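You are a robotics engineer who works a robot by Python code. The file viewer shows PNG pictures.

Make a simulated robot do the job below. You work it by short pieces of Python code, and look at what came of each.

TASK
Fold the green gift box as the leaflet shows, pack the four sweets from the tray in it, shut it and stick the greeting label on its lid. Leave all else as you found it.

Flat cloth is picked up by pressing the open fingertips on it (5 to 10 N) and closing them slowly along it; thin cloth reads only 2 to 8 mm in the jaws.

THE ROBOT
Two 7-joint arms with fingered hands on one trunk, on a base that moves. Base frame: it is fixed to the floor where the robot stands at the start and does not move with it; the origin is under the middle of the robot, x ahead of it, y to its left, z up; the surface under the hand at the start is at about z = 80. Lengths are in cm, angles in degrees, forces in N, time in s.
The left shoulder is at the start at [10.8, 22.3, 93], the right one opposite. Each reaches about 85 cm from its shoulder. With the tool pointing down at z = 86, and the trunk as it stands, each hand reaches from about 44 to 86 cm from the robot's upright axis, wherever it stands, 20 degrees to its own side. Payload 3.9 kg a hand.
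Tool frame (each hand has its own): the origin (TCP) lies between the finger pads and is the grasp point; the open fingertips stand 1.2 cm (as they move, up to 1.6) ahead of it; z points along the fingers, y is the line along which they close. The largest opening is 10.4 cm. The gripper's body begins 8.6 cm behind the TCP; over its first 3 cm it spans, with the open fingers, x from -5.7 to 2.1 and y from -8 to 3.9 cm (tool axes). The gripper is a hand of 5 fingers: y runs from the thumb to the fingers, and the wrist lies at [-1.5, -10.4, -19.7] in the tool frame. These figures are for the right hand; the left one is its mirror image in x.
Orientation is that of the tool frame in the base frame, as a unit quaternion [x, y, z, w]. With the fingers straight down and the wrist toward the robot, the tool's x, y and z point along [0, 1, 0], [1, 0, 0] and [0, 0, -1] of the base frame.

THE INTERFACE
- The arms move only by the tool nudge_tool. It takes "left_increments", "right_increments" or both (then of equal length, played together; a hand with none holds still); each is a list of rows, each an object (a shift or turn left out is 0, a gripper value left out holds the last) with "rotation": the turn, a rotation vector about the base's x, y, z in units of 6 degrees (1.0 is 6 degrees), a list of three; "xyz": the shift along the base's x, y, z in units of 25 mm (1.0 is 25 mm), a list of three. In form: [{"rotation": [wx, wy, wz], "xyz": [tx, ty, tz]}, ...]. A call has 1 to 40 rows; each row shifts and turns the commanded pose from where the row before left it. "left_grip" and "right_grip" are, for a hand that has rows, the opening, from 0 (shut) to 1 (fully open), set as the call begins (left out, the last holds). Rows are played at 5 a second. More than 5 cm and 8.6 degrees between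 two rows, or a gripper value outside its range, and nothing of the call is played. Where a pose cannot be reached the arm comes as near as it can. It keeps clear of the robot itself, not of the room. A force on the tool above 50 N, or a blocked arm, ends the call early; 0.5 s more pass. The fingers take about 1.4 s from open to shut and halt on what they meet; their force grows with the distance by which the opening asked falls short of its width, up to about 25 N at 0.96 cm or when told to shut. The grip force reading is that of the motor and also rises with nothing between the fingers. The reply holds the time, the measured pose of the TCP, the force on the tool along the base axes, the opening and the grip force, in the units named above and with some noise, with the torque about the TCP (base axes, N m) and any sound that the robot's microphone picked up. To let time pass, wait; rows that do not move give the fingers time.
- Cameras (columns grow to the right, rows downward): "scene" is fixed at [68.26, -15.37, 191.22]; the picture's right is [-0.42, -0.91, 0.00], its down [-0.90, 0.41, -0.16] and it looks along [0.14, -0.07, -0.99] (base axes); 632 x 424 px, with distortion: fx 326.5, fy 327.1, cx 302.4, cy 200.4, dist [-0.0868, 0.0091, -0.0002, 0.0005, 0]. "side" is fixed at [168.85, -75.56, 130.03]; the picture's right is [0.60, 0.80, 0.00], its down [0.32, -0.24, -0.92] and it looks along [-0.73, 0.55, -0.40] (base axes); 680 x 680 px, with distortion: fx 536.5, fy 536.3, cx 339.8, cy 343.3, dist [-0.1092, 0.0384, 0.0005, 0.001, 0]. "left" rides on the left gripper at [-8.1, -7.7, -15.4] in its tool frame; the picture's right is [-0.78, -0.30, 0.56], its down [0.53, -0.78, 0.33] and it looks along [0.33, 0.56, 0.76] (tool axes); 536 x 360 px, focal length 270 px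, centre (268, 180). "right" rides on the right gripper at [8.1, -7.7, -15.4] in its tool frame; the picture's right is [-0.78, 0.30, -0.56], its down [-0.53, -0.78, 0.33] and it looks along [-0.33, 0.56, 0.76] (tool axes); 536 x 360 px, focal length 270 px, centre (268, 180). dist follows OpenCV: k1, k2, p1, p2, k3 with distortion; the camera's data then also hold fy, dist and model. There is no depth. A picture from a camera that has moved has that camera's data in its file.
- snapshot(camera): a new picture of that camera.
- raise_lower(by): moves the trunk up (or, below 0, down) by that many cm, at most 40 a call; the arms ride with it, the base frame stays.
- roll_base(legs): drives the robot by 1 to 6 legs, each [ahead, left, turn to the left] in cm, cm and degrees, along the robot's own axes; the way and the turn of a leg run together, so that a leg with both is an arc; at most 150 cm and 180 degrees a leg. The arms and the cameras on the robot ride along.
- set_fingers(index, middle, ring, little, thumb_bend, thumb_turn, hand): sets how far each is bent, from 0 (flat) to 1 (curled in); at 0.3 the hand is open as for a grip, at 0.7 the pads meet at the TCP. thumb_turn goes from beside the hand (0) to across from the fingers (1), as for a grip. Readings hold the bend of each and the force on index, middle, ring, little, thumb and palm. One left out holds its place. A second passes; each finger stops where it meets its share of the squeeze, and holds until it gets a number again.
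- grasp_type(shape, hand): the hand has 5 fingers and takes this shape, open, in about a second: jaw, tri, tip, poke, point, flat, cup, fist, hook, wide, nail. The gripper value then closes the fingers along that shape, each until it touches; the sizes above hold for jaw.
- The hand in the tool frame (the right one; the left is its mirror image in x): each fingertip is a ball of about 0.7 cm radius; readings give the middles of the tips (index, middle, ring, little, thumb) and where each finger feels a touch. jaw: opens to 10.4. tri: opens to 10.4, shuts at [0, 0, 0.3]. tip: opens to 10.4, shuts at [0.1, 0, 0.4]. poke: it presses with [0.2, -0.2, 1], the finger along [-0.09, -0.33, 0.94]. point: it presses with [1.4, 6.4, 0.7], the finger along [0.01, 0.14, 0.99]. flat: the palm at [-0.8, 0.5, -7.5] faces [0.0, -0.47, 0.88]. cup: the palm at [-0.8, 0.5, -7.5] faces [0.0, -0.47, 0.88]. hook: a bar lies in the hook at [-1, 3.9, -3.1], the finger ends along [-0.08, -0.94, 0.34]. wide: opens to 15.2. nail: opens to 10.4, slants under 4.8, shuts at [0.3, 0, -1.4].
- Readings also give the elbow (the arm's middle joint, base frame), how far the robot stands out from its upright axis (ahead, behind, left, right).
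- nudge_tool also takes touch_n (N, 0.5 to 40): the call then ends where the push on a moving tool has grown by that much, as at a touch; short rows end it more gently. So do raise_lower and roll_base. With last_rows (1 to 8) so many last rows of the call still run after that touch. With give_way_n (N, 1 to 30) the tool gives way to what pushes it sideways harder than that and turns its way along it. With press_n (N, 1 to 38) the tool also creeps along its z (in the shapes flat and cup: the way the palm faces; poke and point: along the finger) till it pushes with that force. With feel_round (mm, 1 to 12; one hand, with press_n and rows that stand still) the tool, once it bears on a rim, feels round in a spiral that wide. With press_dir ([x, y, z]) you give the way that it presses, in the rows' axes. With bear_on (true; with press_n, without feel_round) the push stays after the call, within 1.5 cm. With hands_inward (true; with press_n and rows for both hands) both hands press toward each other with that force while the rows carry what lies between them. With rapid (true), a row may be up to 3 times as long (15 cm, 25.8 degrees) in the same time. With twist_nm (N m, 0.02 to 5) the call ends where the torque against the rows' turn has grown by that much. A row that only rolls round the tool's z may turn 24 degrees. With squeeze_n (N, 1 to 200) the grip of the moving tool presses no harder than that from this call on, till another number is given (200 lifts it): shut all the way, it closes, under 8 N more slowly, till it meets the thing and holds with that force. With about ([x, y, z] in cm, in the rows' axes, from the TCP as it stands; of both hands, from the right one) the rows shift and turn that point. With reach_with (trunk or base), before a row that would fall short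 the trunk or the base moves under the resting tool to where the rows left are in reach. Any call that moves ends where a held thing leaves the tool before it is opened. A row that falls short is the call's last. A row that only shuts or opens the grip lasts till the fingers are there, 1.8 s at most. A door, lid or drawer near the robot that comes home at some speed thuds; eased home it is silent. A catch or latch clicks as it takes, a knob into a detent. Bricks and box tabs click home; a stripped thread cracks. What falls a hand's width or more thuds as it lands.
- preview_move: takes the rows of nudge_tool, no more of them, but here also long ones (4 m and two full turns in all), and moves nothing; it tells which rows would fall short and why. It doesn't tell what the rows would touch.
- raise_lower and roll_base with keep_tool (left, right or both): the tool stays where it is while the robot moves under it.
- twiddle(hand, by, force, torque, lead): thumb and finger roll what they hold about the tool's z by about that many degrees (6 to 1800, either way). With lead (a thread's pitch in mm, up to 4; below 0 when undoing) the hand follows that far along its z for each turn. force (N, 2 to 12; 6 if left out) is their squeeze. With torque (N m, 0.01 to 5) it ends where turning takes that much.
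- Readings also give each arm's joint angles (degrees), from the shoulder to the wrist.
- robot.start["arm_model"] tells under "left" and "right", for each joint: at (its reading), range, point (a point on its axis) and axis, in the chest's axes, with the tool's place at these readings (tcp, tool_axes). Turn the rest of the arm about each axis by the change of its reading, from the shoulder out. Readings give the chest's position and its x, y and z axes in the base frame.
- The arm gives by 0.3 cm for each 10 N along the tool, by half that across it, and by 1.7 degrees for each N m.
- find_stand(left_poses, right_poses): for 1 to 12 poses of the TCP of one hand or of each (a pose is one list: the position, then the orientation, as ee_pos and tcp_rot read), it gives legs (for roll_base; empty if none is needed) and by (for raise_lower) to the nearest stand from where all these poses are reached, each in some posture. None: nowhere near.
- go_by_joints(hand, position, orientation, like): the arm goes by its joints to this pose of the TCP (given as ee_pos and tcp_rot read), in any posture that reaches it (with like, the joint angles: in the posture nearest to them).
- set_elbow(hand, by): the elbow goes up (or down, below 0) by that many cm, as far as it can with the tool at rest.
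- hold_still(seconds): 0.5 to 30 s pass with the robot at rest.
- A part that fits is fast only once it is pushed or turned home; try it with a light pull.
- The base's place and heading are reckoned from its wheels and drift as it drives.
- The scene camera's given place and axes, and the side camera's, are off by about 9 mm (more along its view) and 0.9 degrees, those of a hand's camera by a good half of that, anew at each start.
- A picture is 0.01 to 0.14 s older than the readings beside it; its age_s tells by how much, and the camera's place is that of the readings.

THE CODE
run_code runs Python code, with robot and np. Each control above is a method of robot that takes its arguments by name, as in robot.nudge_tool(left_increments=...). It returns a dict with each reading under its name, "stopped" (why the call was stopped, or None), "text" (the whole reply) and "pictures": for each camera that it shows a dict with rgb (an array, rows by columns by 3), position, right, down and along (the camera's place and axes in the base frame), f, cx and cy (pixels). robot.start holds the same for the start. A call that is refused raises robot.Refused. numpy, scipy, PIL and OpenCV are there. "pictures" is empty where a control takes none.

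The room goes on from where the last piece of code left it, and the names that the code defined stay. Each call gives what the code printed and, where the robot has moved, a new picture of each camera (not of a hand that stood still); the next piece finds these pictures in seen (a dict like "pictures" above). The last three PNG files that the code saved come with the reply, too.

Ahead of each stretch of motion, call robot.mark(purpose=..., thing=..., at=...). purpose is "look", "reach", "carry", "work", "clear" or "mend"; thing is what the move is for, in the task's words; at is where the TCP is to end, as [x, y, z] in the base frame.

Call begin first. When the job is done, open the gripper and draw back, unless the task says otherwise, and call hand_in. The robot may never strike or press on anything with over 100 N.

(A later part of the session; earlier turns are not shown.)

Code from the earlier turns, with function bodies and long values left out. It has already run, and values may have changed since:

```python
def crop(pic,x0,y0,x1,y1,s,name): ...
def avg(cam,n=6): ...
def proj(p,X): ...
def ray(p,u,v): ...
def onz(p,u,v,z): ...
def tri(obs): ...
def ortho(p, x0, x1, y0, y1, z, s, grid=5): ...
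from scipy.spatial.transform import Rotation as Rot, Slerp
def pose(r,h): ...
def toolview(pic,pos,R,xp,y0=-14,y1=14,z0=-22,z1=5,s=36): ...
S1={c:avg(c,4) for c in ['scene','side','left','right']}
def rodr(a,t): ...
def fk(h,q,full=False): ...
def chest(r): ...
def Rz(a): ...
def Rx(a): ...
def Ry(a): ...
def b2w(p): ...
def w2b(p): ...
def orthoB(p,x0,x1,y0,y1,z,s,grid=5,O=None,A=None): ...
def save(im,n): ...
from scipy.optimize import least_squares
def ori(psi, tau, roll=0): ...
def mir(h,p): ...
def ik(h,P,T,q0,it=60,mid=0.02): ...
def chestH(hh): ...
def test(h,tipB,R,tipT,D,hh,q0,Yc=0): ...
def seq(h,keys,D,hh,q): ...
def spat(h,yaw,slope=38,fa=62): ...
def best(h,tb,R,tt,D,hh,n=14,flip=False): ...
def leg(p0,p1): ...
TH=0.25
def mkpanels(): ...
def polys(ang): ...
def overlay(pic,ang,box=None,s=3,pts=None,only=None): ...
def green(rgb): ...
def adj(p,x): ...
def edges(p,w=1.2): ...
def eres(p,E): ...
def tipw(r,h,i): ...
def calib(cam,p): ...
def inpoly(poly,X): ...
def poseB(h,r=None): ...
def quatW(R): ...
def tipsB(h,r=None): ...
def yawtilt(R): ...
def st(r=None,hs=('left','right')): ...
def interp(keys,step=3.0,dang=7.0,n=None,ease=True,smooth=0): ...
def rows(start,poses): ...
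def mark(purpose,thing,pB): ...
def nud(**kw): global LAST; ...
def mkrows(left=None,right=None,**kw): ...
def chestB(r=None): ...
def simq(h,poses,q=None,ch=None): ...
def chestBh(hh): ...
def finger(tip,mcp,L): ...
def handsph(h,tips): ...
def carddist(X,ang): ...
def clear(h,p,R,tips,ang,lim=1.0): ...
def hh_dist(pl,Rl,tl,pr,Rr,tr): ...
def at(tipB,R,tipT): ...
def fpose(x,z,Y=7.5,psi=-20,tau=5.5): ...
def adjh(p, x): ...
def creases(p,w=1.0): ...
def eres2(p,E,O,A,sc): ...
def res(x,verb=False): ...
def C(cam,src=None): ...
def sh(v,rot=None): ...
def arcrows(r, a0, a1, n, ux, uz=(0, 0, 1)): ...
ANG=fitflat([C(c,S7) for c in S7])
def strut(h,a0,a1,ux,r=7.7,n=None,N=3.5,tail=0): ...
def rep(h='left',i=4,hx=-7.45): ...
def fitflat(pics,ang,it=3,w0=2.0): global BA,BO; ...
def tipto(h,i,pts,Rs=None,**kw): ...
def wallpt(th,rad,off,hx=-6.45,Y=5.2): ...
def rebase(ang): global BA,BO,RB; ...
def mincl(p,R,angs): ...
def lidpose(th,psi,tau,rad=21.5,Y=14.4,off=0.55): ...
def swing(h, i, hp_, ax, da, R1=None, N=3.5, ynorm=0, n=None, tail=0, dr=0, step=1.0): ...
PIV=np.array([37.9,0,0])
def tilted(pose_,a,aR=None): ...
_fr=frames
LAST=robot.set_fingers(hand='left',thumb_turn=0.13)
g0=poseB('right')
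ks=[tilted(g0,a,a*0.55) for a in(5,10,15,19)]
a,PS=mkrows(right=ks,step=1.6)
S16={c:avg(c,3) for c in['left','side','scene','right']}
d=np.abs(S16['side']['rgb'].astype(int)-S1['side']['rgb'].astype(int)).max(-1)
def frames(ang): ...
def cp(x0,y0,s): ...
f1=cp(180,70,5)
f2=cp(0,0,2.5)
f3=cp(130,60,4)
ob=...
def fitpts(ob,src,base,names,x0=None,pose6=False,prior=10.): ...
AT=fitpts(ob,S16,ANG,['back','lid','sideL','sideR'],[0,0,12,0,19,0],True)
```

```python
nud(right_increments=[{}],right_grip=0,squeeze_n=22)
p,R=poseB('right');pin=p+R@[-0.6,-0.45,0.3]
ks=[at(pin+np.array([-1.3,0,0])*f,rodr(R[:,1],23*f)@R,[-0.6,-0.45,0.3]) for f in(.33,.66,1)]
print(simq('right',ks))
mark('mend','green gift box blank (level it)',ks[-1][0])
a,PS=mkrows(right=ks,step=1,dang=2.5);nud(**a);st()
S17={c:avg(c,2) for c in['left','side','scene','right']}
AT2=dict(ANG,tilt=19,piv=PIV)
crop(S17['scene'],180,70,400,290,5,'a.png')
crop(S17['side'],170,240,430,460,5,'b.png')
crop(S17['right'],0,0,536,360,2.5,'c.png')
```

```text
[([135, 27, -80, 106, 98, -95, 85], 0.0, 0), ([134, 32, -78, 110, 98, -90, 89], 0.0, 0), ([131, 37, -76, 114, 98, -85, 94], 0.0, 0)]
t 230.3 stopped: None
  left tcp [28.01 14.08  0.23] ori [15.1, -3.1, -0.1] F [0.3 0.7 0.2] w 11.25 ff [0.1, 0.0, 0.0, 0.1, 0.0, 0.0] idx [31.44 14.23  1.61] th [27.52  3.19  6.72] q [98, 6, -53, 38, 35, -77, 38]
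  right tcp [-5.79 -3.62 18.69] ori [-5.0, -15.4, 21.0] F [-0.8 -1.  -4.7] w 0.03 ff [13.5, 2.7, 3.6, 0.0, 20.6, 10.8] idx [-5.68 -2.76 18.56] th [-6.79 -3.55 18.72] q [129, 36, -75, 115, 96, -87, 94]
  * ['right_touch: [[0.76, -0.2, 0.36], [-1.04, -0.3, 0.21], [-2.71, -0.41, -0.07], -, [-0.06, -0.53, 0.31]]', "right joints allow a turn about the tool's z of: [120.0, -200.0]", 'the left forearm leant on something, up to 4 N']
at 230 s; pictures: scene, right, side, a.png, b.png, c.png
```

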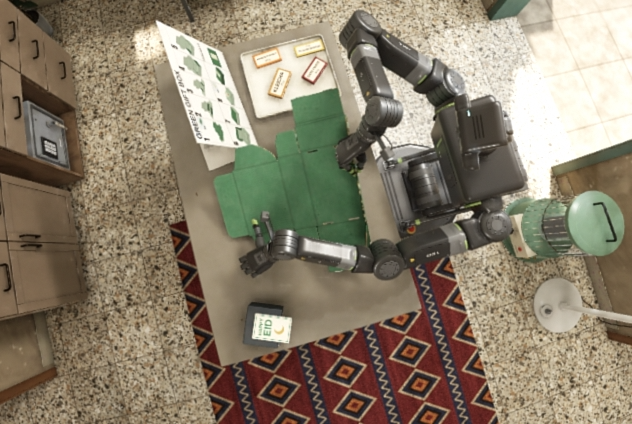

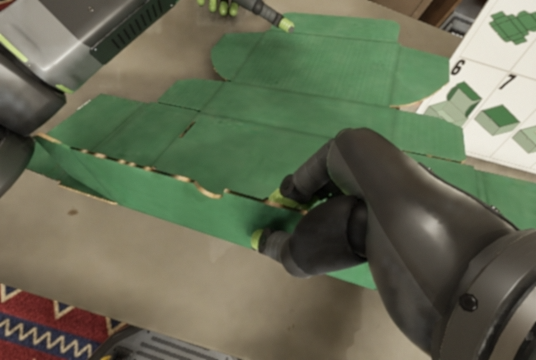

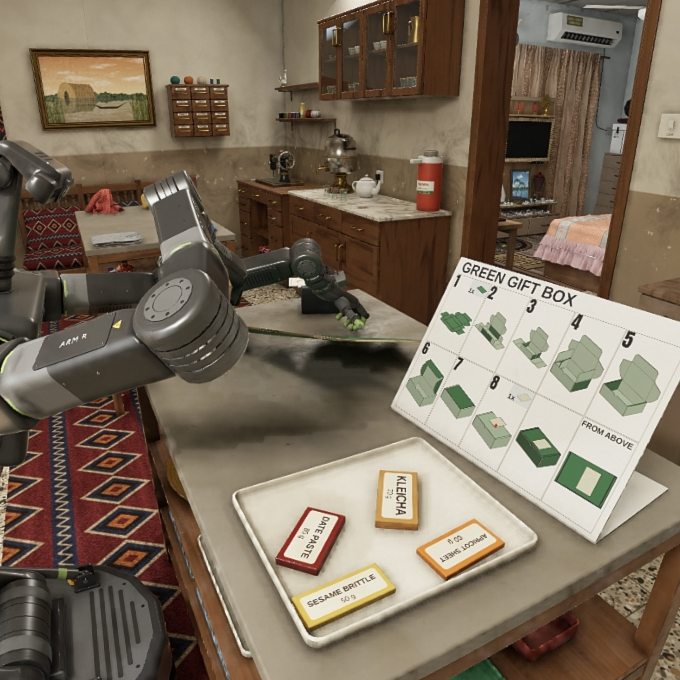

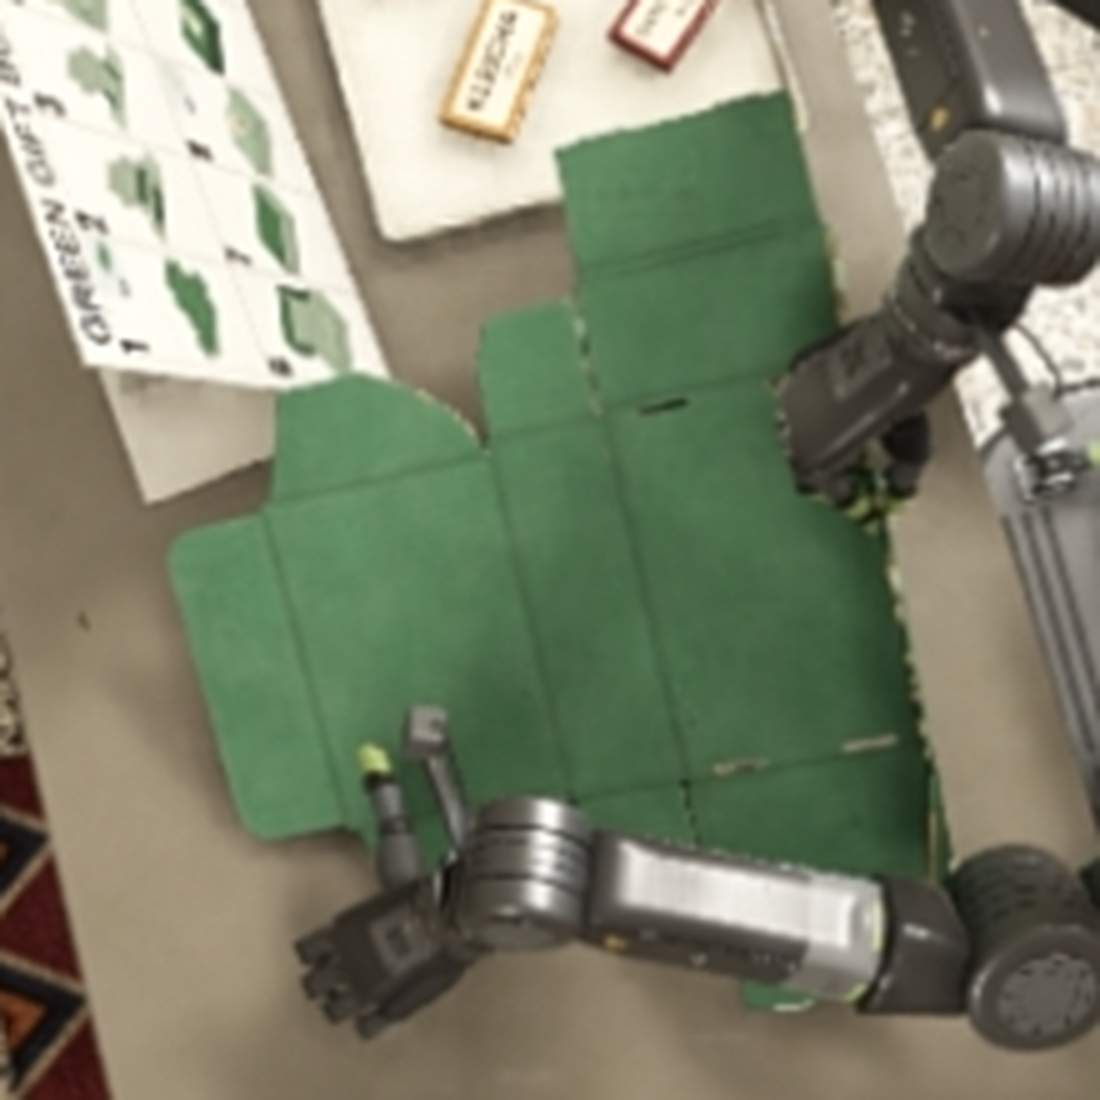

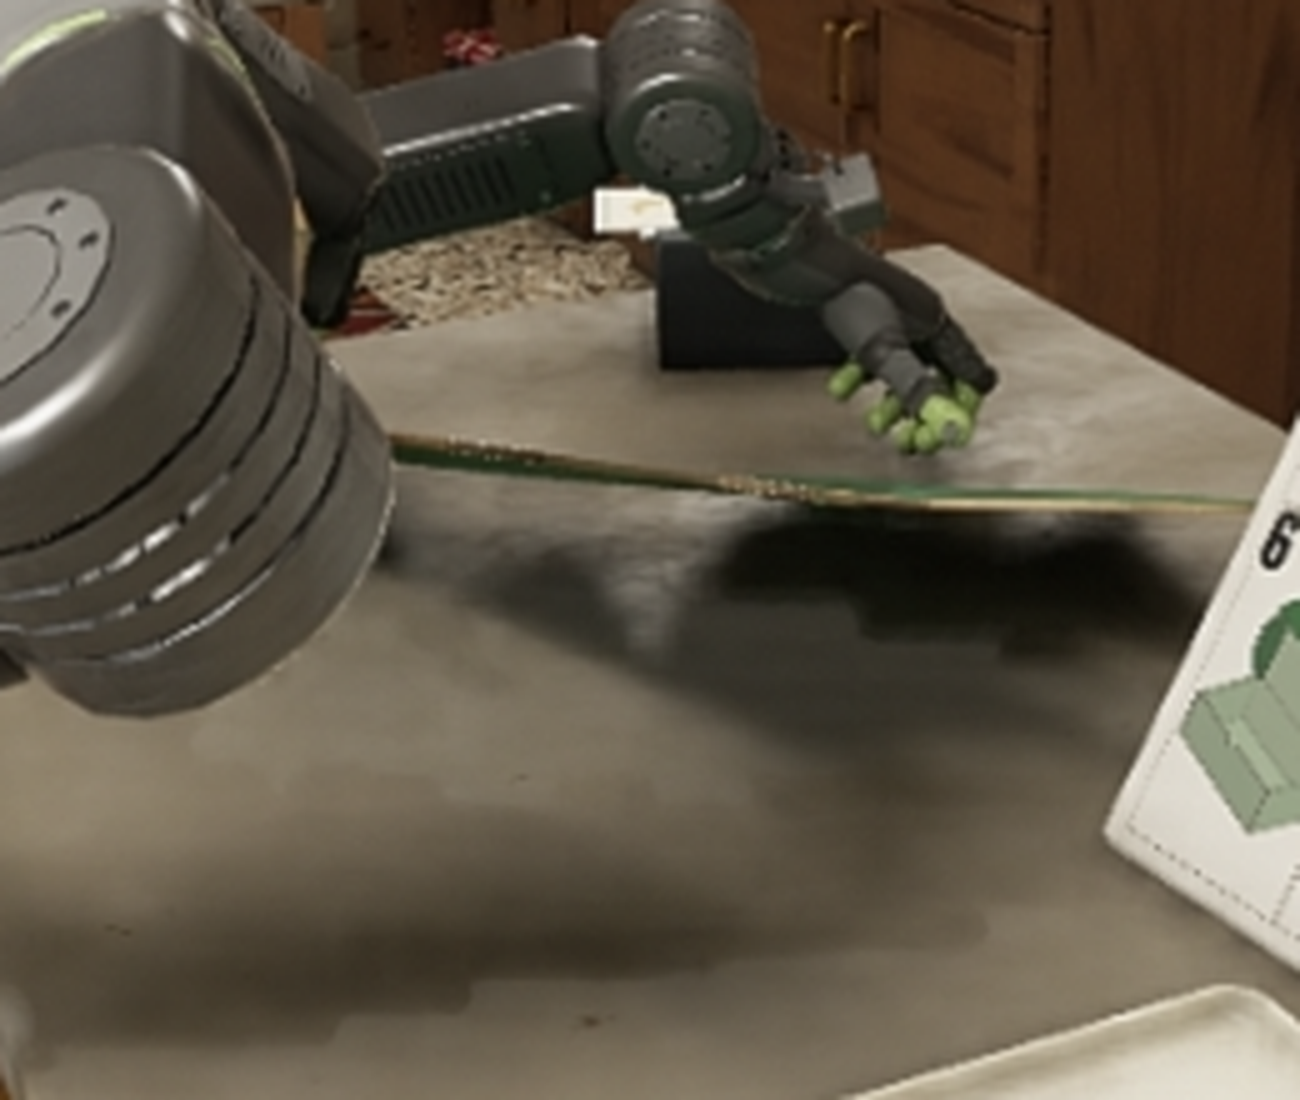

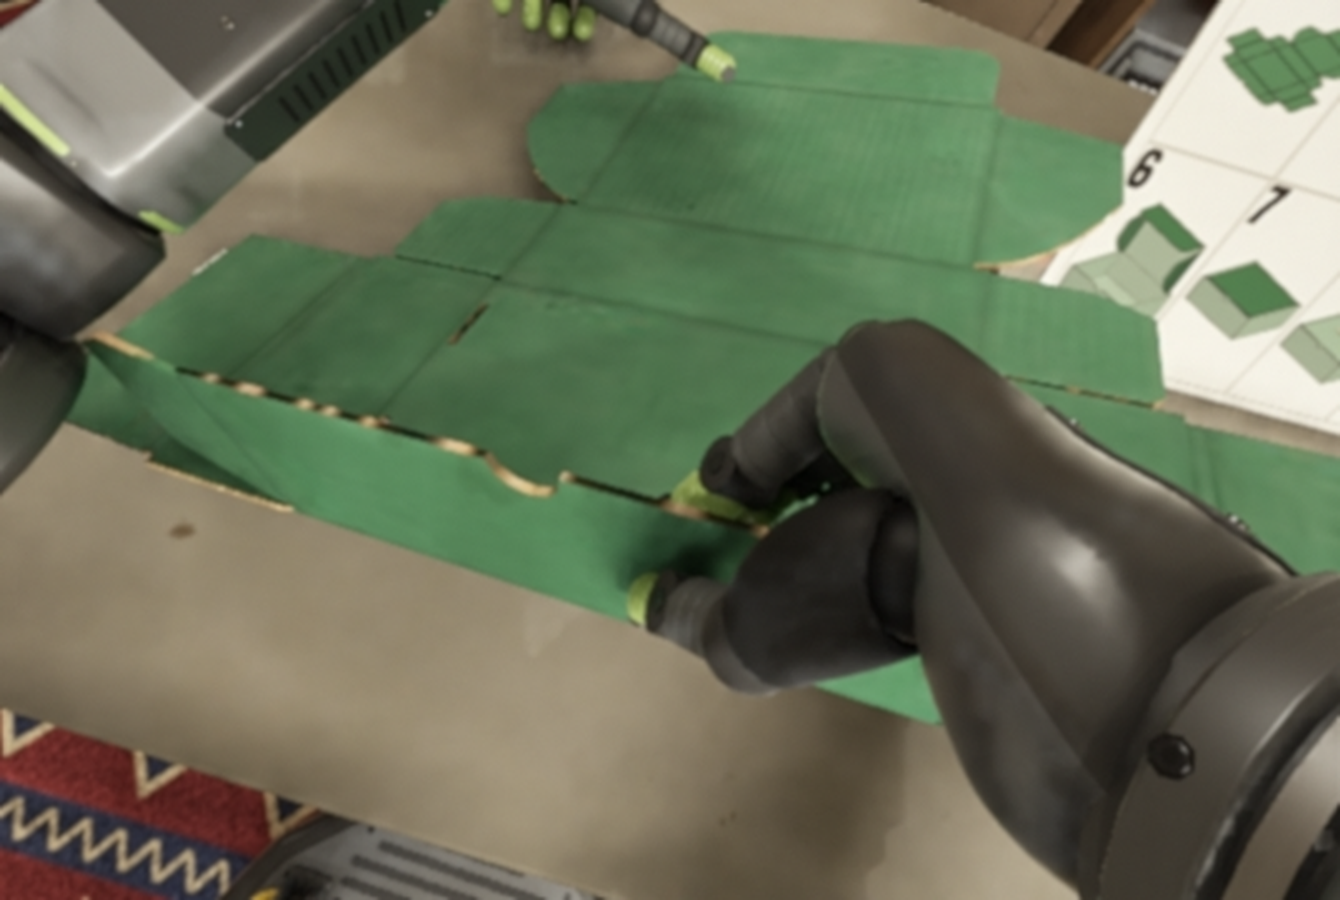

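```python
def armsph(h,q=None,ch=None):
    c,Rc=ch or chestB();P,T,pts,axs=fk(h,LAST[h+'_joint angles'] if q is None else q,True);pts=c+pts@Rc.T;S=[];N=[]
    for a,b,rr,n in[(pts[1],pts[3],5.0,'upper'),(pts[3]-4*(Rc@axs[3]),pts[3]+4*(Rc@axs[3]),5.5,'elbow'),(pts[4],pts[5],4.3,'fore'),(pts[3],pts[4],4.8,'fore0')]:
        for t in np.linspace(0,1,12): S.append(np.r_[a+t*(b-a),rr]);N.append(n)
    return np.array(S),np.array(N),pts
def armclear(h,ang,q=None,lim=3,ch=None):
    S,N,_=armsph(h,q,ch);res=[];D=carddist(S[:,:3],ang);D['table']=np.where(S[:,0]>-19-S[:,3],S[:,2],99)
    for n,d in D.items():
        d=d-S[:,3]
        for part in sorted(set(N[d<lim])): res.append('%s/%s %.1f'%(part,n,d[N==part].min()))
    return res
print(np.round(armsph('left')[2],1),w2b(LAST['left_elbow']))
f1=cp(180,70,5)
ob=[('scene','inR',(7.25,-28),f1(555,153)),('scene','inR',(-7.25,-28),f1(787,91)),('scene','ebR',(13.7,-19.15),f1(485,320)),('scene','ebR',(8.1,-19.15),f1(570,300)),('scene','dustR',(27.75,-17.85),f1(279,393)),('scene','lid',(15.55,-11.2),f1(488,453)),('scene','lid',(30.8,-10.8),f1(263,512)),('scene','lid',(30.8,10.8),f1(345,828)),('scene','base',(7.8,-12),f1(602,412)),('scene','base',(7.8,12),f1(687,782)),('scene','tuck',(37.3,-10),f1(172,543)),('scene','tuck',(37.3,10),f1(250,830)),
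('right','inL',(7.25,28),f2(251,235)),('right','base',(7.8,12),f2(499,278)),('right','lid',(15.55,11.4),f2(567,203)),('right','lid',(15.55,-11.4),f2(980,268)),('right','dustR',(27.75,-17.85),f2(1121,148)),('right','dustL',(27.75,17.85),f2(563,85)),('right','lid',(30.8,-10.8),f2(997,106)),('right','front',(-15.5,1.25),f2(488,454)),('right','front',(-15.5,-1.25),f2(563,479)),('right','efL',(-8.1,19.15),f2(148,457)),('right','efL',(-8.1,11.8),f2(292,508))]
AT=fitpts(ob,S17,AT,['back','lid','front','efL'],AT['pose'],True,prior=30)
for n,P_ in polys(AT).items():
    if n in('dustL','dustR','tuck','inL','efL','base'): print(n,np.round(P_,1).tolist())
print(armclear('left',AT))
save(overlay(C('right',S17),AT,s=2),'a.png')
# elbow swivel options
c,Rc=chestB();p,R=poseB('left')
for j3 in(-100,-85,-70,-53,-30,-10):
    q=np.array(LAST['left_joint angles']);q[2]=j3;q[4]+=(-53-j3)*0.9
    q,e,a_=ik('left',Rc.T@(p-c),Rc.T@R,q,mid=0)
    print(np.round(q),round(e,2),np.round(armsph('left',q)[2][3],1),armclear('left',dict(ANG,tilt=16),q),armclear('left',ANG,q))
```

```text
[[-41.9  13.8  17.2]
 [-42.   20.8  17.2]
 [-32.4  22.1  15.8]
 [ -9.5  23.7  13.7]
 [ -0.   21.3  15. ]
 [ 18.2  13.4  20.1]
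 [ 21.2  14.2  15.5]] [-9.62936501 23.39399714 13.64      ]
rms 0.94 {'back': np.float64(1.9), 'lid': np.float64(5.3), 'front': np.float64(84.7), 'efL': np.float64(-0.9)} [  0.1  -2.   12.4 -18.7  17.   -1.2]
base [[-7.0, -12.8, 18.6], [8.0, -13.9, 14.2], [7.3, 9.0, 6.5], [-7.6, 10.0, 10.9]]
tuck [[30.4, -13.3, 9.1], [35.5, -13.4, 8.3], [36.8, -12.9, 7.9], [37.4, -11.6, 7.3], [36.9, 4.7, 1.9], [36.3, 6.0, 1.5], [34.9, 6.6, 1.6], [29.8, 6.7, 2.4]]
dustL [[29.1, 7.2, 2.4], [26.6, 13.7, 0.6], [21.3, 13.9, 1.5], [18.3, 12.3, 2.6], [16.1, 10.1, 3.8], [15.0, 7.6, 4.8]]
efL [[-7.6, 9.9, 11.3], [-6.1, 12.2, 18.0], [-6.4, 16.6, 16.2], [-6.7, 18.6, 14.2], [-7.9, 16.9, 9.0]]
inL [[-7.5, 18.0, 8.2], [6.7, 17.0, 3.9], [6.3, 24.2, 1.7], [-7.5, 25.1, 5.8]]
dustR [[29.8, -13.7, 9.4], [27.6, -20.1, 12.0], [22.3, -20.0, 12.9], [19.2, -18.2, 12.9], [16.8, -15.9, 12.5], [15.6, -13.4, 11.8]]
['elbow/efL -1.2', 'fore/efL 2.9', 'fore0/efL -0.7', 'upper/efL 0.6', 'elbow/sideL -0.9', 'fore0/sideL 3.0', 'elbow/spL -1.1', 'fore0/spL 2.8', 'upper/spL 3.0', 'elbow/inL -1.8', 'fore0/inL 2.2', 'upper/inL 2.2']
[111.   8. -96.  36.  73. -66.  46.] 0.0 [-9.5 24.5 19.7] ['elbow/efL 1.3', 'fore/efL 1.4', 'fore0/efL -0.7', 'upper/efL 2.2', 'elbow/sideL 1.1', 'elbow/spL 0.8', 'fore0/spL 2.9', 'elbow/inL -0.8', 'fore0/inL 2.4'] []
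[107.   8. -82.  36.  61. -70.  44.] 0.0 [-9.4 24.4 17.9] ['elbow/efL 0.2', 'fore/efL 1.2', 'fore0/efL -1.0', 'upper/efL 1.8', 'elbow/sideL -0.3', 'fore0/sideL 1.6', 'upper/sideL 2.6', 'elbow/spL -0.6', 'fore0/spL 1.3', 'upper/spL 2.4', 'elbow/inL -1.7', 'fore/inL 2.9', 'fore0/inL 0.6', 'upper/inL 1.4'] []
[103.   7. -68.  36.  49. -74.  41.] 0.0 [-9.4 23.9 16.1] ['elbow/efL -0.8', 'fore/efL 1.2', 'fore0/efL -1.3', 'upper/efL 1.2', 'elbow/sideL -1.3', 'fore/sideL 1.7', 'fore0/sideL 0.0', 'upper/sideL 1.2', 'elbow/spL -1.5', 'fore/spL 1.5', 'fore0/spL -0.3', 'upper/spL 1.0', 'elbow/inL -1.9', 'fore/inL 1.4', 'fore0/inL -1.1', 'upper/inL 0.0'] ['elbow/efL 1.6']
[ 99.   5. -53.  36.  35. -77.  37.] 0.0 [-9.4 22.9 14.3] ['elbow/efL -1.4', 'fore/efL 1.2', 'fore0/efL -2.1', 'upper/efL 0.1', 'elbow/sideL -1.7', 'fore/sideL 0.0', 'fore0/sideL -1.9', 'upper/sideL -0.2', 'elbow/spL -1.7', 'fore/spL -0.0', 'fore0/spL -2.3', 'upper/spL -0.4', 'elbow/inL -1.8', 'fore/inL -0.0', 'fore0/inL -2.8', 'upper/inL -1.0'] ['elbow/efL -0.3']
[ 95.   1. -33.  36.  16. -80.  31.] 0.0 [-9.6 20.9 12.3] ['elbow/base 1.5', 'fore0/base 2.6', 'elbow/front 1.7', 'elbow/efL -1.6', 'fore/efL 1.2', 'fore0/efL -3.9', 'upper/efL -1.0', 'elbow/sideL -1.9', 'fore/sideL -1.6', 'fore0/sideL -4.5', 'upper/sideL -1.3', 'elbow/spL -1.7', 'fore/spL -1.5', 'fore0/spL -4.5', 'upper/spL -1.2', 'elbow/inL -1.8', 'fore/inL -1.3', 'fore0/inL -4.3', 'upper/inL -1.2'] ['elbow/front 0.8', 'elbow/efL -2.1', 'fore0/efL 1.6', 'upper/efL 1.5']
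[ 93.  -4. -15.  36.  -0. -81.  25.] 0.0 [-9.8 18.5 11.4] ['elbow/base -0.1', 'fore/base 0.9', 'fore0/base 0.4', 'upper/base 2.5', 'elbow/front -0.0', 'fore0/front 1.2', 'upper/front 2.7', 'elbow/efL -1.6', 'fore/efL 1.2', 'fore0/efL -3.9', 'upper/efL -0.9', 'elbow/sideL -1.8', 'fore/sideL -2.5', 'fore0/sideL -4.9', 'upper/sideL -1.0', 'elbow/spL -1.7', 'fore/spL -1.0', 'fore0/spL -2.9', 'upper/spL -0.6', 'elbow/inL -1.9', 'fore/inL -0.5', 'fore0/inL -2.3', 'upper/inL -0.4'] ['elbow/front -1.2', 'fore0/front 2.6', 'upper/front 2.7', 'elbow/efL -2.0', 'fore0/efL -0.3', 'upper/efL -0.3']
at 230 s; pictures: a.png
```

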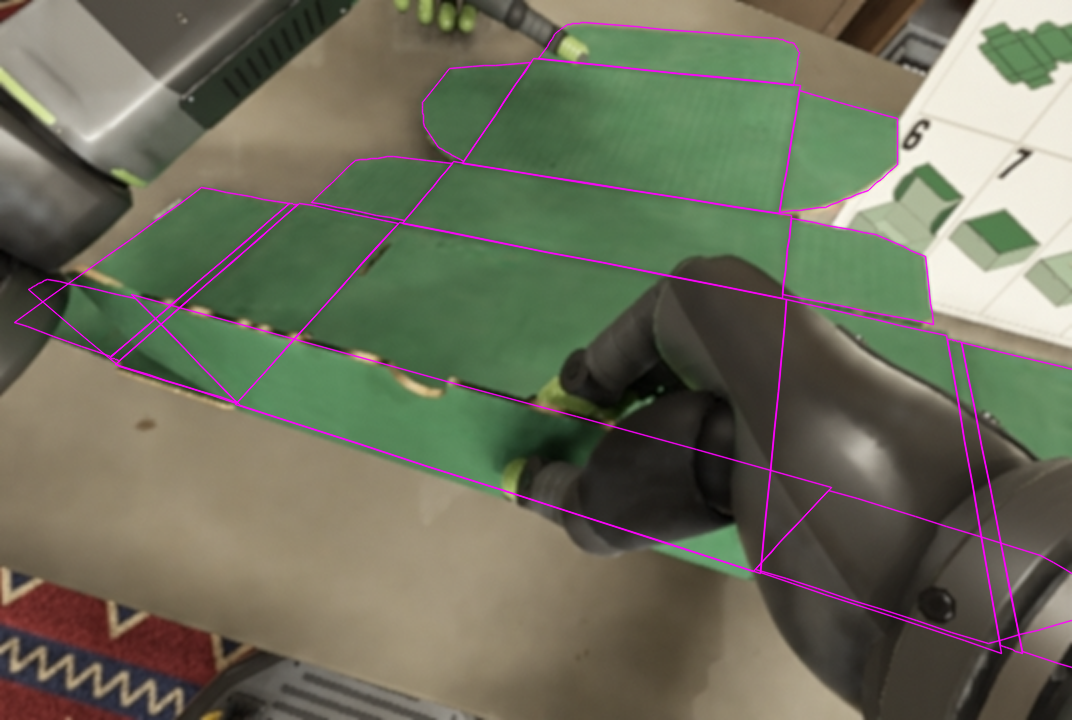

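```python
mark('mend','green gift box blank (free it from the left elbow)',poseB('left')[0])
LAST=robot.set_elbow(hand='left',by=10);st();print(w2b(LAST['left_elbow']))
p,R=poseB('right');pin=p+R@[-0.6,-0.45,0.3]
Tc=Rot.from_rotvec(np.radians(AT['pose'][3:])).as_matrix();pinb=Tc.T@(pin-AT['pose'][:3]);print('pinch in blank',pinb)
Tt=Ry(7)@Rx(5);tt=np.array([0,0,0.])
tt[2]=-(Tt@[37.3,-10,0])[2];tt[0]=-0.6;tt[1]=-0.3
pin1=Tt@pinb+tt;R1_=Tt@Tc.T@R;print(pin1,yawtilt(R1_))
g1=at(pin1,R1_,[-0.6,-0.45,0.3]);AG=dict(ANG,pose=np.r_[tt,np.degrees(Rot.from_matrix(Tt).as_rotvec())])
print(simq('right',interp([(p,R),g1])[1::2]),armclear('left',AG),clear('left',*poseB('left'),np.array(LAST['left_fingertips']),AG),armclear('right',AG,simq('right',[g1,g1])[1][0]))
a,PS=mkrows(right=[g1],step=1,dang=2.5);print(robot.preview_move(**a)['text'].split('\n')[0])
```

```text
t 232.4 stopped: None
  left tcp [27.88 14.13  0.16] ori [15.1, -3.1, -0.1] F [0.3 0.2 0.4] w 11.25 ff [0.0, 0.0, 0.1, 0.0, 0.0, 0.0] idx [31.31 14.28  1.54] th [27.38  3.24  6.65] q [120, 7, -125, 39, 100, -56, 48]
  right tcp [-5.8  -3.57 18.96] ori [-5.8, -15.4, 22.5] F [ 0.5  0.1 -0.9] w 0.03 ff [13.7, 3.7, 3.6, 0.1, 21.0, 0.1] idx [-5.57 -2.75 18.72] th [-6.78 -3.4  19.01] q [130, 36, -75, 115, 97, -85, 95]
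  * ['right_touch: [[0.74, -0.13, 0.37], [-1.1, -0.2, 0.34], [-2.67, -0.24, 0.0], -, [0.06, -0.45, 0.24]]', 'the left forearm leant on something, up to 4 N']
[-10.10003666  23.38573859  23.94      ]
pinch in blank [-7.81207999 -3.71023934  3.02193004]
[-8.02637944 -4.25949931  9.0298736 ] [-0.6, -5.1, 46.6]
[([123, 44, -75, 126, 88, -75, 100], 0.0, 0), ([111, 54, -76, 138, 69, -61, 109], 0.0, 0)] [] ['th1/dustL 0.5', 'idx3/table 0.8', 'mid2/table 0.8', 'mid3/table 0.3', 'ring3/table 0.8'] []
every row is in reach
at 232 s; pictures: scene, side
```

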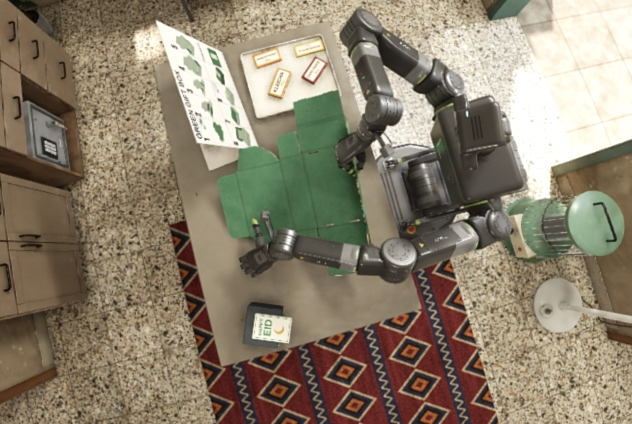

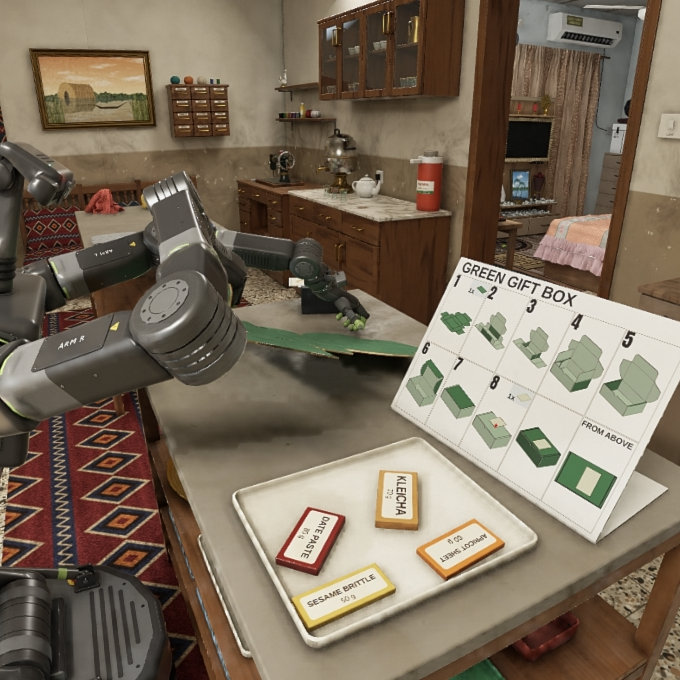

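```python
R1b=Rx(-4.0)@R1_;g1=at(pin1+[0,0.3,0],R1b,[-0.6,-0.45,0.3])
mark('mend','green gift box blank (tilt it by the front wall)',g1[0])
a,PS=mkrows(right=[g1],step=1,dang=2.2);nud(**a);st()
S18={c:avg(c,2) for c in['left','side','scene','right']}
save(overlay(C('scene',S18),AG,(180,70,400,290),5),'a.png')
save(overlay(C('side',S18),AG,(170,240,430,460),5),'b.png')
save(overlay(C('right',S18),AG,s=2.5),'c.png')
```

```text
t 235.8 stopped: None
  left tcp [27.87 14.1   0.14] ori [15.1, -3.1, 0.0] F [-0.5 -0.4 -0.7] w 11.25 ff [0.0, 0.1, 0.0, 0.1, 0.1, 0.0] idx [31.3  14.25  1.52] th [27.38  3.2   6.61] q [120, 7, -125, 39, 100, -56, 48]
  right tcp [-7.55 -3.72  9.63] ori [-0.3, -4.9, 42.6] F [-1.2 -0.3 -1.3] w 0.03 ff [15.8, 3.5, 1.5, 0.1, 20.8, 0.7] idx [-7.23 -2.97  9.78] th [-8.53 -3.55  9.57] q [111, 53, -79, 140, 64, -61, 112]
  * ['right_touch: [[0.55, -0.1, 0.43], [-0.99, -0.23, 0.36], [-2.65, -0.5, -0.13], -, [0.03, -0.52, 0.31]]', "right joints allow a turn about the tool's z of: [130.0, -40.0]"]
at 236 s; pictures: scene, right, side, a.png, b.png, c.png
```

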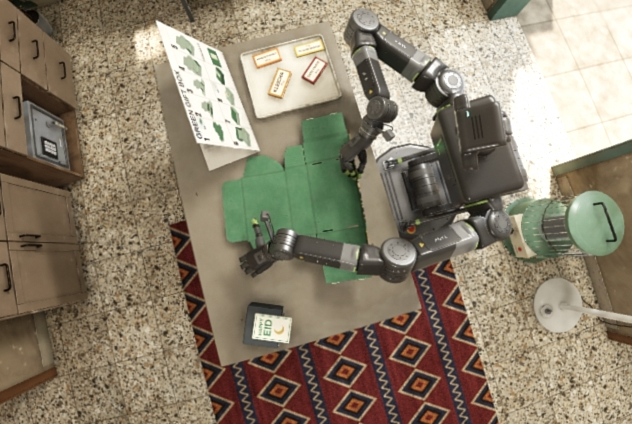

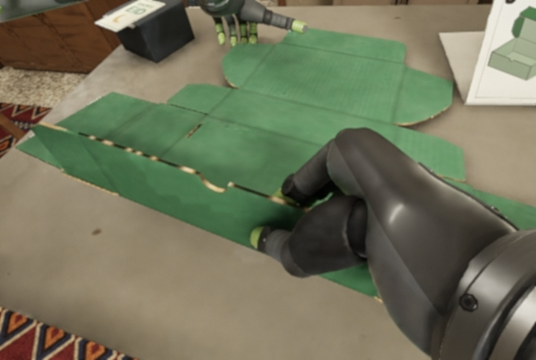

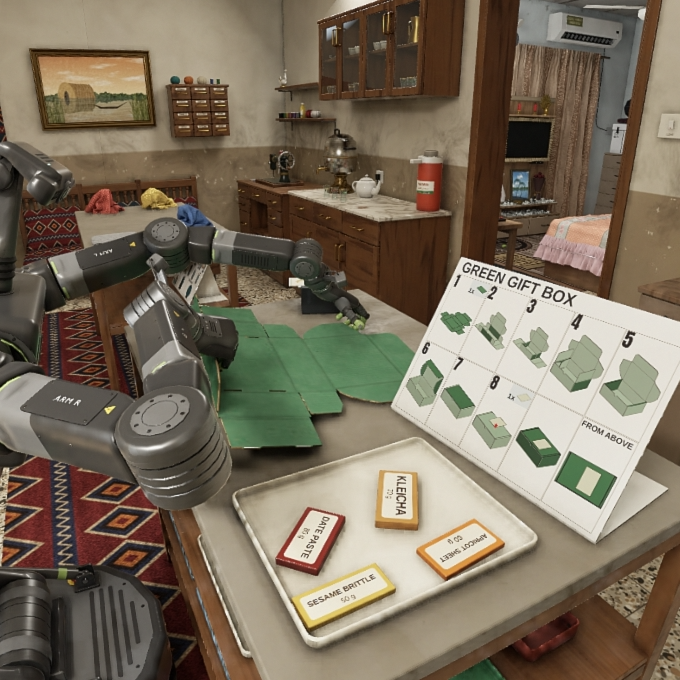

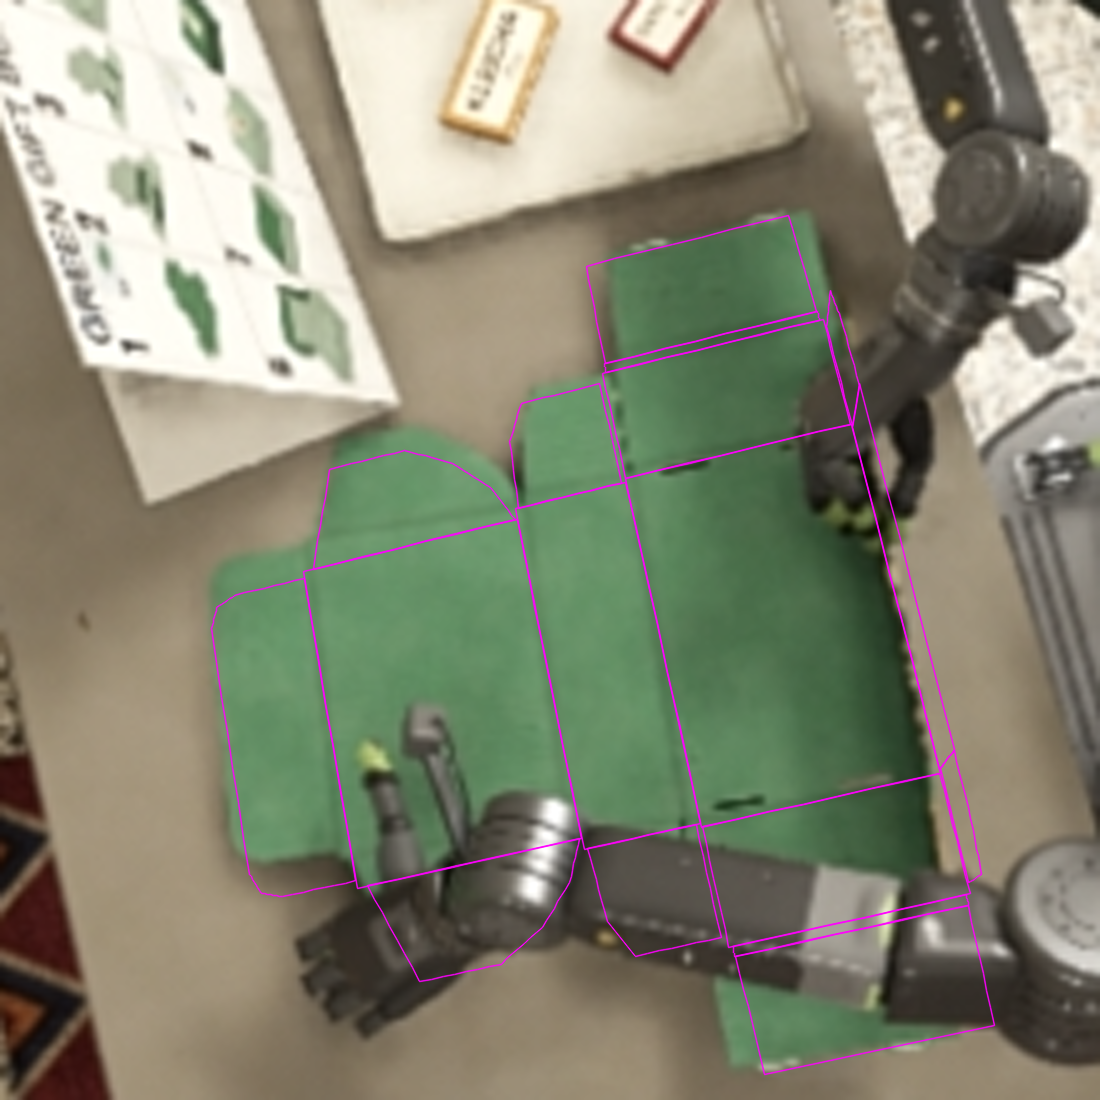

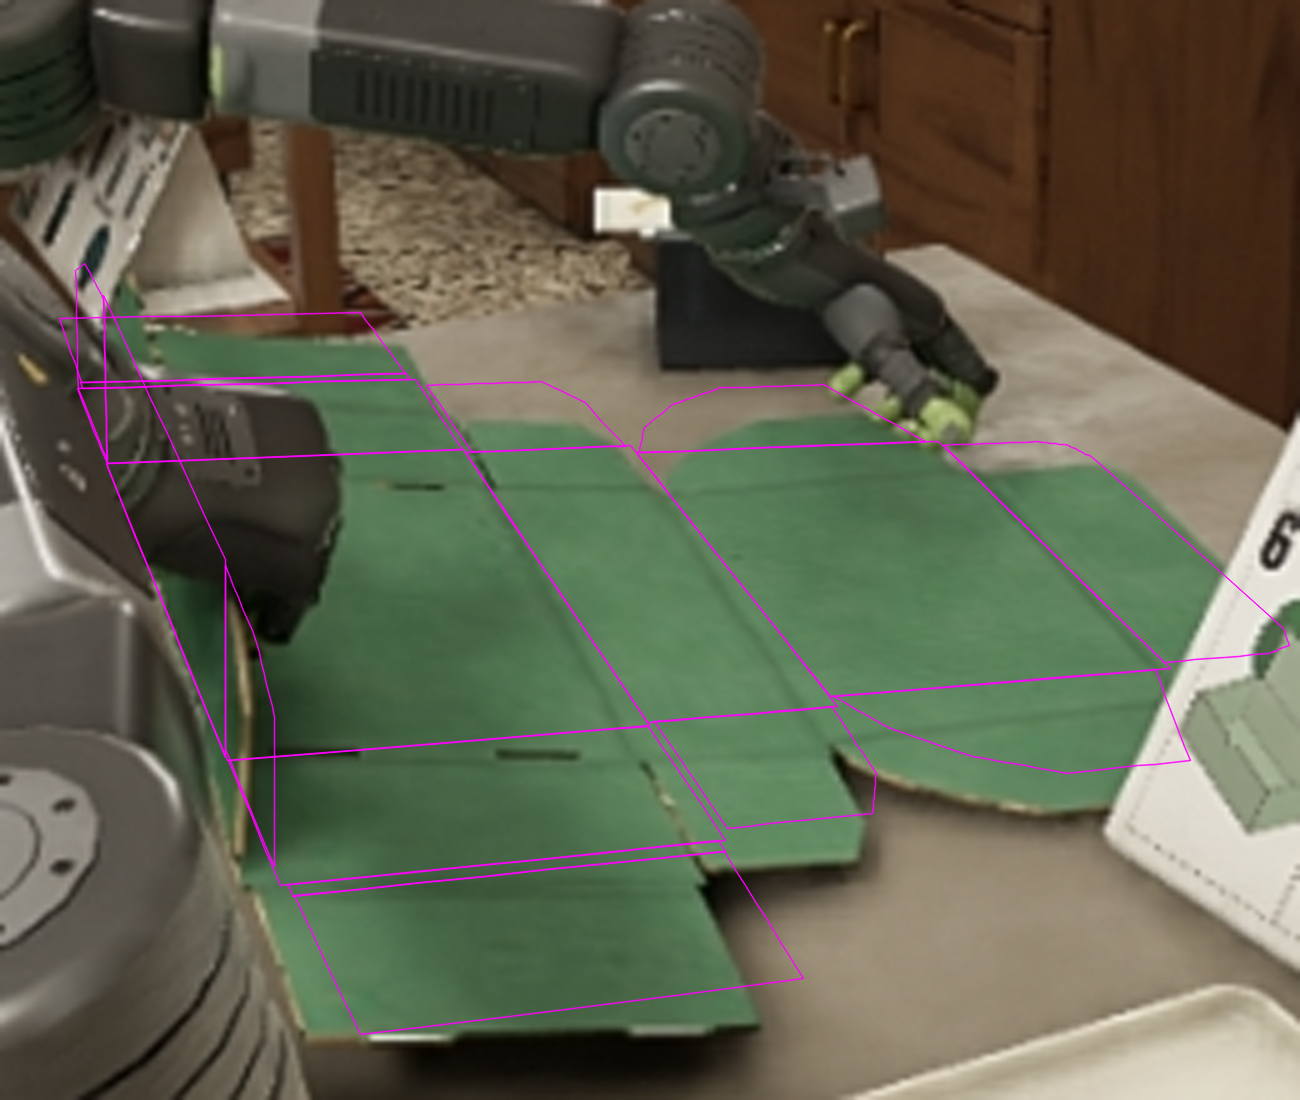

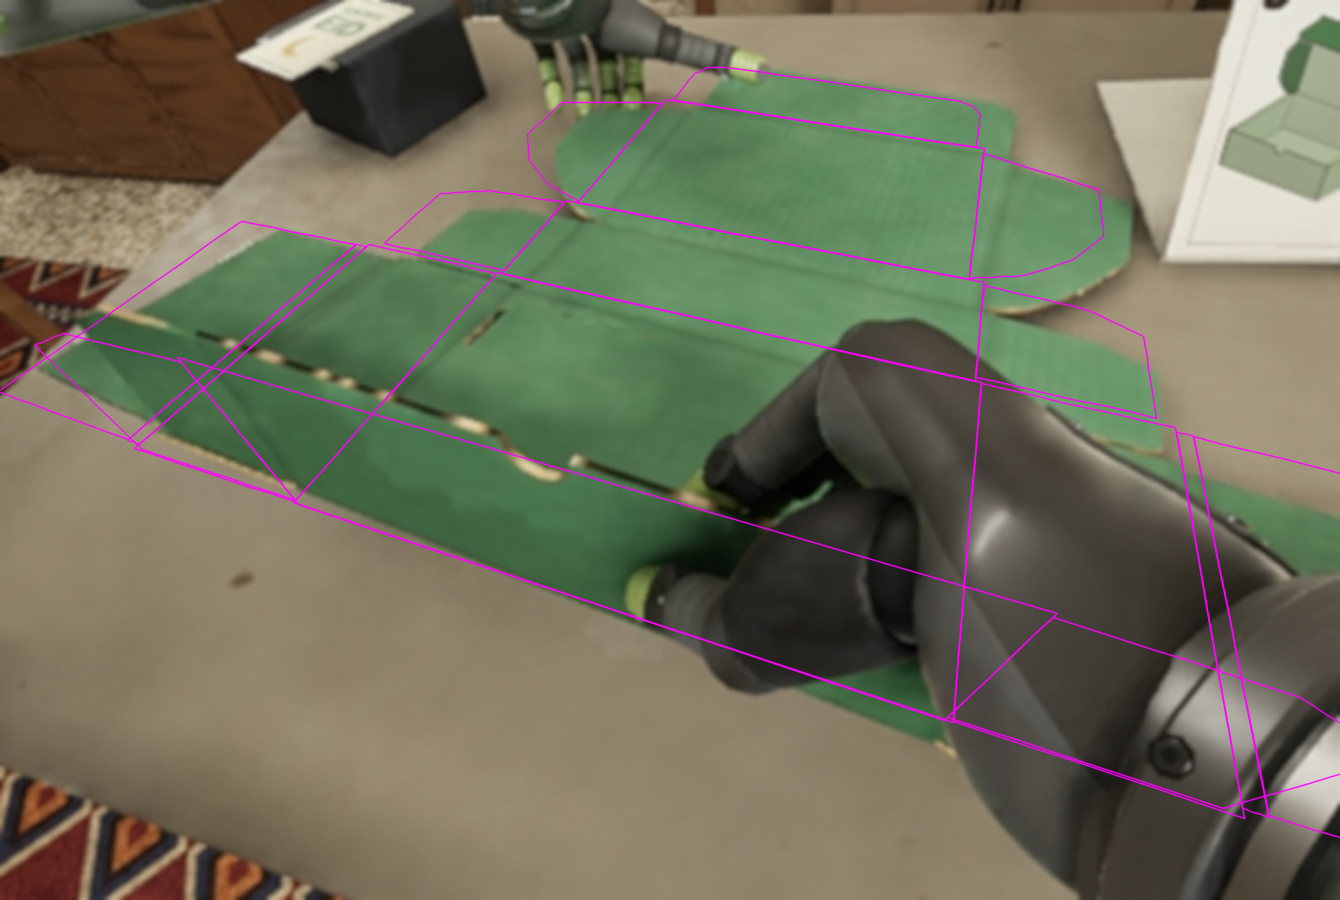

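```python
f4=cp(170,240,5)
ob=[('scene','inR',(7.25,-28),f1(610,256)),('scene','inR',(-7.25,-28),f1(808,212)),('scene','ebR',(13.7,-19.15),f1(530,387)),('scene','dustR',(27.75,-17.85),f1(338,437)),('scene','lid',(30.8,-10.8),f1(308,546)),('scene','lid',(30.8,10.8),f1(341,855)),('scene','inL',(7.25,28),f1(731,1066)),
('side','inR',(7.25,-28),f4(758,1024)),('side','inR',(-7.25,-28),f4(305,1037)),('side','ebR',(13.7,-19.15),f4(857,857)),('side','lid',(15.55,-11.2),f4(833,747)),('side','base',(7.8,-12),f4(642,762)),('side','inL',(7.25,28),f4(405,346)),('side','dustL',(27.75,17.85),f4(868,415)),('side','lid',(30.8,10.8),f4(985,472)),('side','lid',(15.55,11.2),f4(662,490)),
('right','inL',(7.25,28),f2(283,230)),('right','base',(7.8,12),f2(517,287)),('right','lid',(15.55,11.4),f2(593,217)),('right','dustR',(27.75,-17.85),f2(1131,206)),('right','dustL',(27.75,17.85),f2(585,116)),('right','front',(-15.5,1.25),f2(498,436)),('right','front',(-15.5,-1.25),f2(577,461))]
AT=fitpts(ob,S18,AG,['back','lid','front','sideL','sideR'],AG['pose'],True,prior=20)
for n,P_ in polys(AT).items():
    if n in('dustL','dustR','tuck','inR','base'): print(n,np.round(P_,1).tolist())
save(overlay(C('left',S18),AT,s=2.5,pts=b2w(tipsB('left'))),'a.png');print(np.round(tipsB('left'),1))
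```

```text
rms 1.09 {'back': np.float64(4.2), 'lid': np.float64(3.5), 'front': np.float64(83.1), 'sideL': np.float64(0.4), 'sideR': np.float64(-1.8)} [-0.4 -0.3  4.7  3.9 11.6 -3.8]
base [[-8.8, -11.9, 5.7], [6.4, -12.8, 2.5], [8.2, 11.2, 4.0], [-7.1, 12.1, 7.2]]
tuck [[29.4, -12.8, 0.5], [34.4, -13.2, 0.2], [35.9, -12.7, 0.1], [36.6, -11.4, 0.2], [37.8, 5.8, 1.2], [37.3, 7.2, 1.3], [36.0, 7.8, 1.5], [30.9, 8.2, 1.8]]
dustL [[30.2, 8.7, 1.9], [28.4, 15.7, 2.5], [23.0, 16.0, 2.9], [19.7, 14.5, 3.0], [17.3, 12.3, 3.0], [15.9, 9.7, 2.9]]
dustR [[28.6, -13.3, 0.5], [25.8, -19.9, 0.3], [20.4, -19.5, 0.7], [17.4, -17.6, 1.0], [15.3, -15.0, 1.3], [14.3, -12.3, 1.5]]
inR [[-9.2, -20.3, 4.8], [5.4, -21.2, 1.8], [4.6, -28.6, 1.1], [-9.6, -27.7, 4.1]]
[[31.3 14.3  1.5]
 [31.1 16.   1. ]
 [30.2 17.8  1.6]
 [28.9 19.2  3.1]
 [27.4  3.2  6.6]]
at 236 s; pictures: a.png
```

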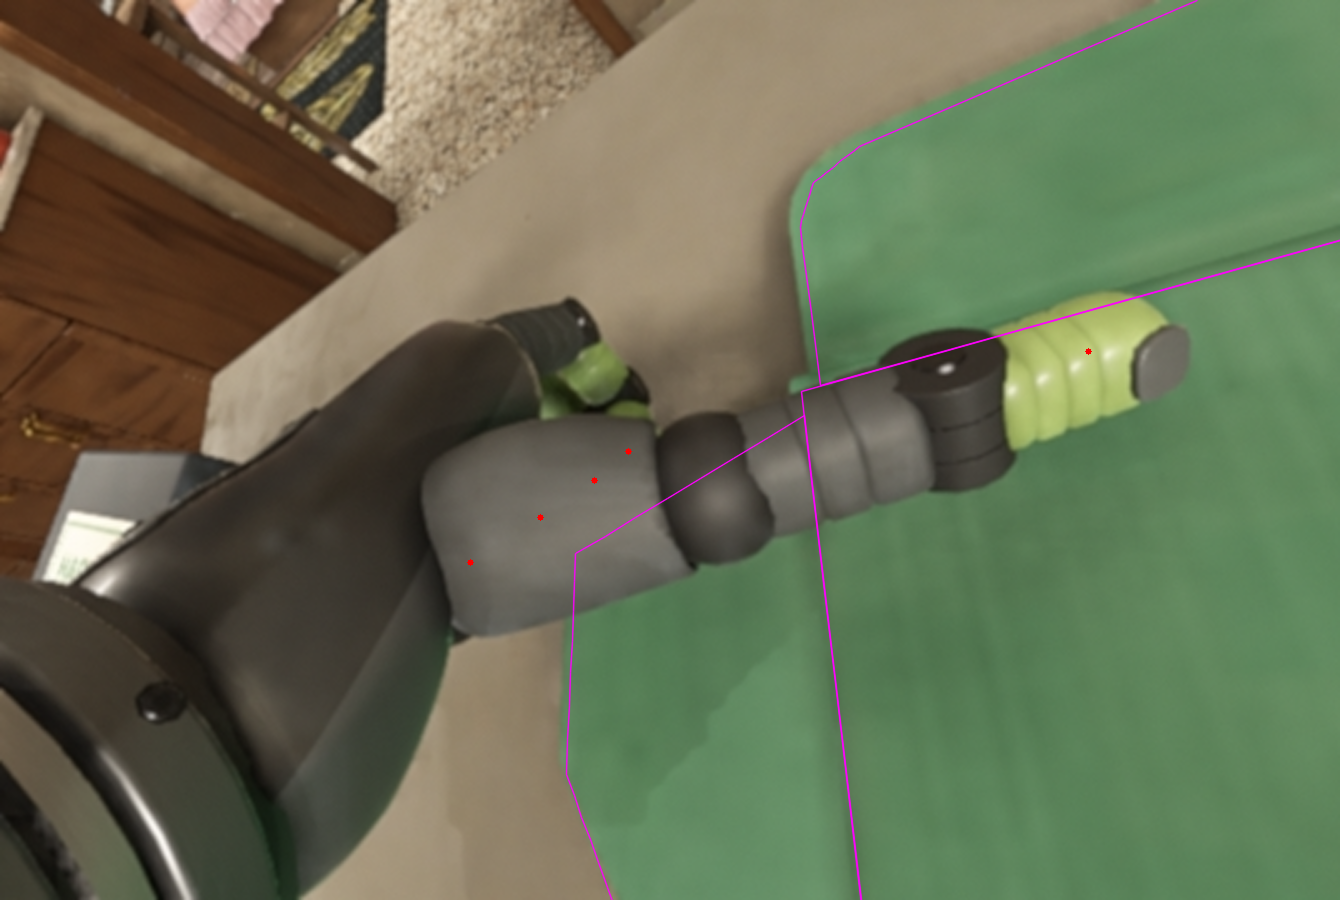

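```python
p,R=poseB('right');pin=p+R@[-0.6,-0.45,0.3]
g2=at(pin,Rz(4)@Rx(2.0)@R,[-0.6,-0.45,0.3])
a,PS=mkrows(right=[g2],step=1,dang=1.2);nud(**a)
S19={c:avg(c,2) for c in['left','side','scene','right']}
x=AT['pose'];T0=Rot.from_rotvec(np.radians(x[3:])).as_matrix();D_=Rz(4)@Rx(1.0)
AT3=dict(AT,pose=np.r_[pin+D_@(x[:3]-pin),np.degrees(Rot.from_matrix(D_@T0).as_rotvec())])
print(np.round(polys(AT3)['dustL'],1).tolist())
save(overlay(C('side',S19),AT3,(250,270,430,420),6),'b.png')
save(overlay(C('right',S19),AT3,(150,0,400,130),5),'c.png')
save(overlay(C('left',S19),AT3,s=2.5,pts=b2w(tipsB('left'))),'a.png');st()
```

```text
[[29.2, 11.5, 2.1], [26.9, 18.3, 2.8], [21.5, 18.2, 3.2], [18.4, 16.5, 3.3], [16.1, 14.1, 3.3], [14.9, 11.4, 3.2]]
t 237.2 stopped: None
  left tcp [27.87 14.11  0.15] ori [15.1, -3.1, 0.0] F [0.3 0.5 0. ] w 11.25 ff [0.1, 0.1, 0.0, 0.0, 0.1, 0.0] idx [31.3  14.26  1.53] th [27.38  3.21  6.62] q [120, 7, -125, 39, 100, -56, 48]
  right tcp [-7.47 -3.71  9.61] ori [3.8, -4.6, 44.5] F [-0.2  0.3 -0.6] w 0.03 ff [16.2, 3.4, 1.3, 0.0, 20.8, 1.1] idx [-7.2  -2.94  9.79] th [-8.46 -3.61  9.55] q [109, 55, -79, 139, 66, -56, 106]
  * ['right_touch: [[0.63, -0.12, 0.36], [-1.01, -0.25, 0.29], [-2.6, -0.48, -0.18], -, [0.01, -0.54, 0.26]]', "right joints allow a turn about the tool's z of: [140.0, -40.0]"]
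at 237 s; pictures: scene, right, side, b.png, c.png, a.png
```

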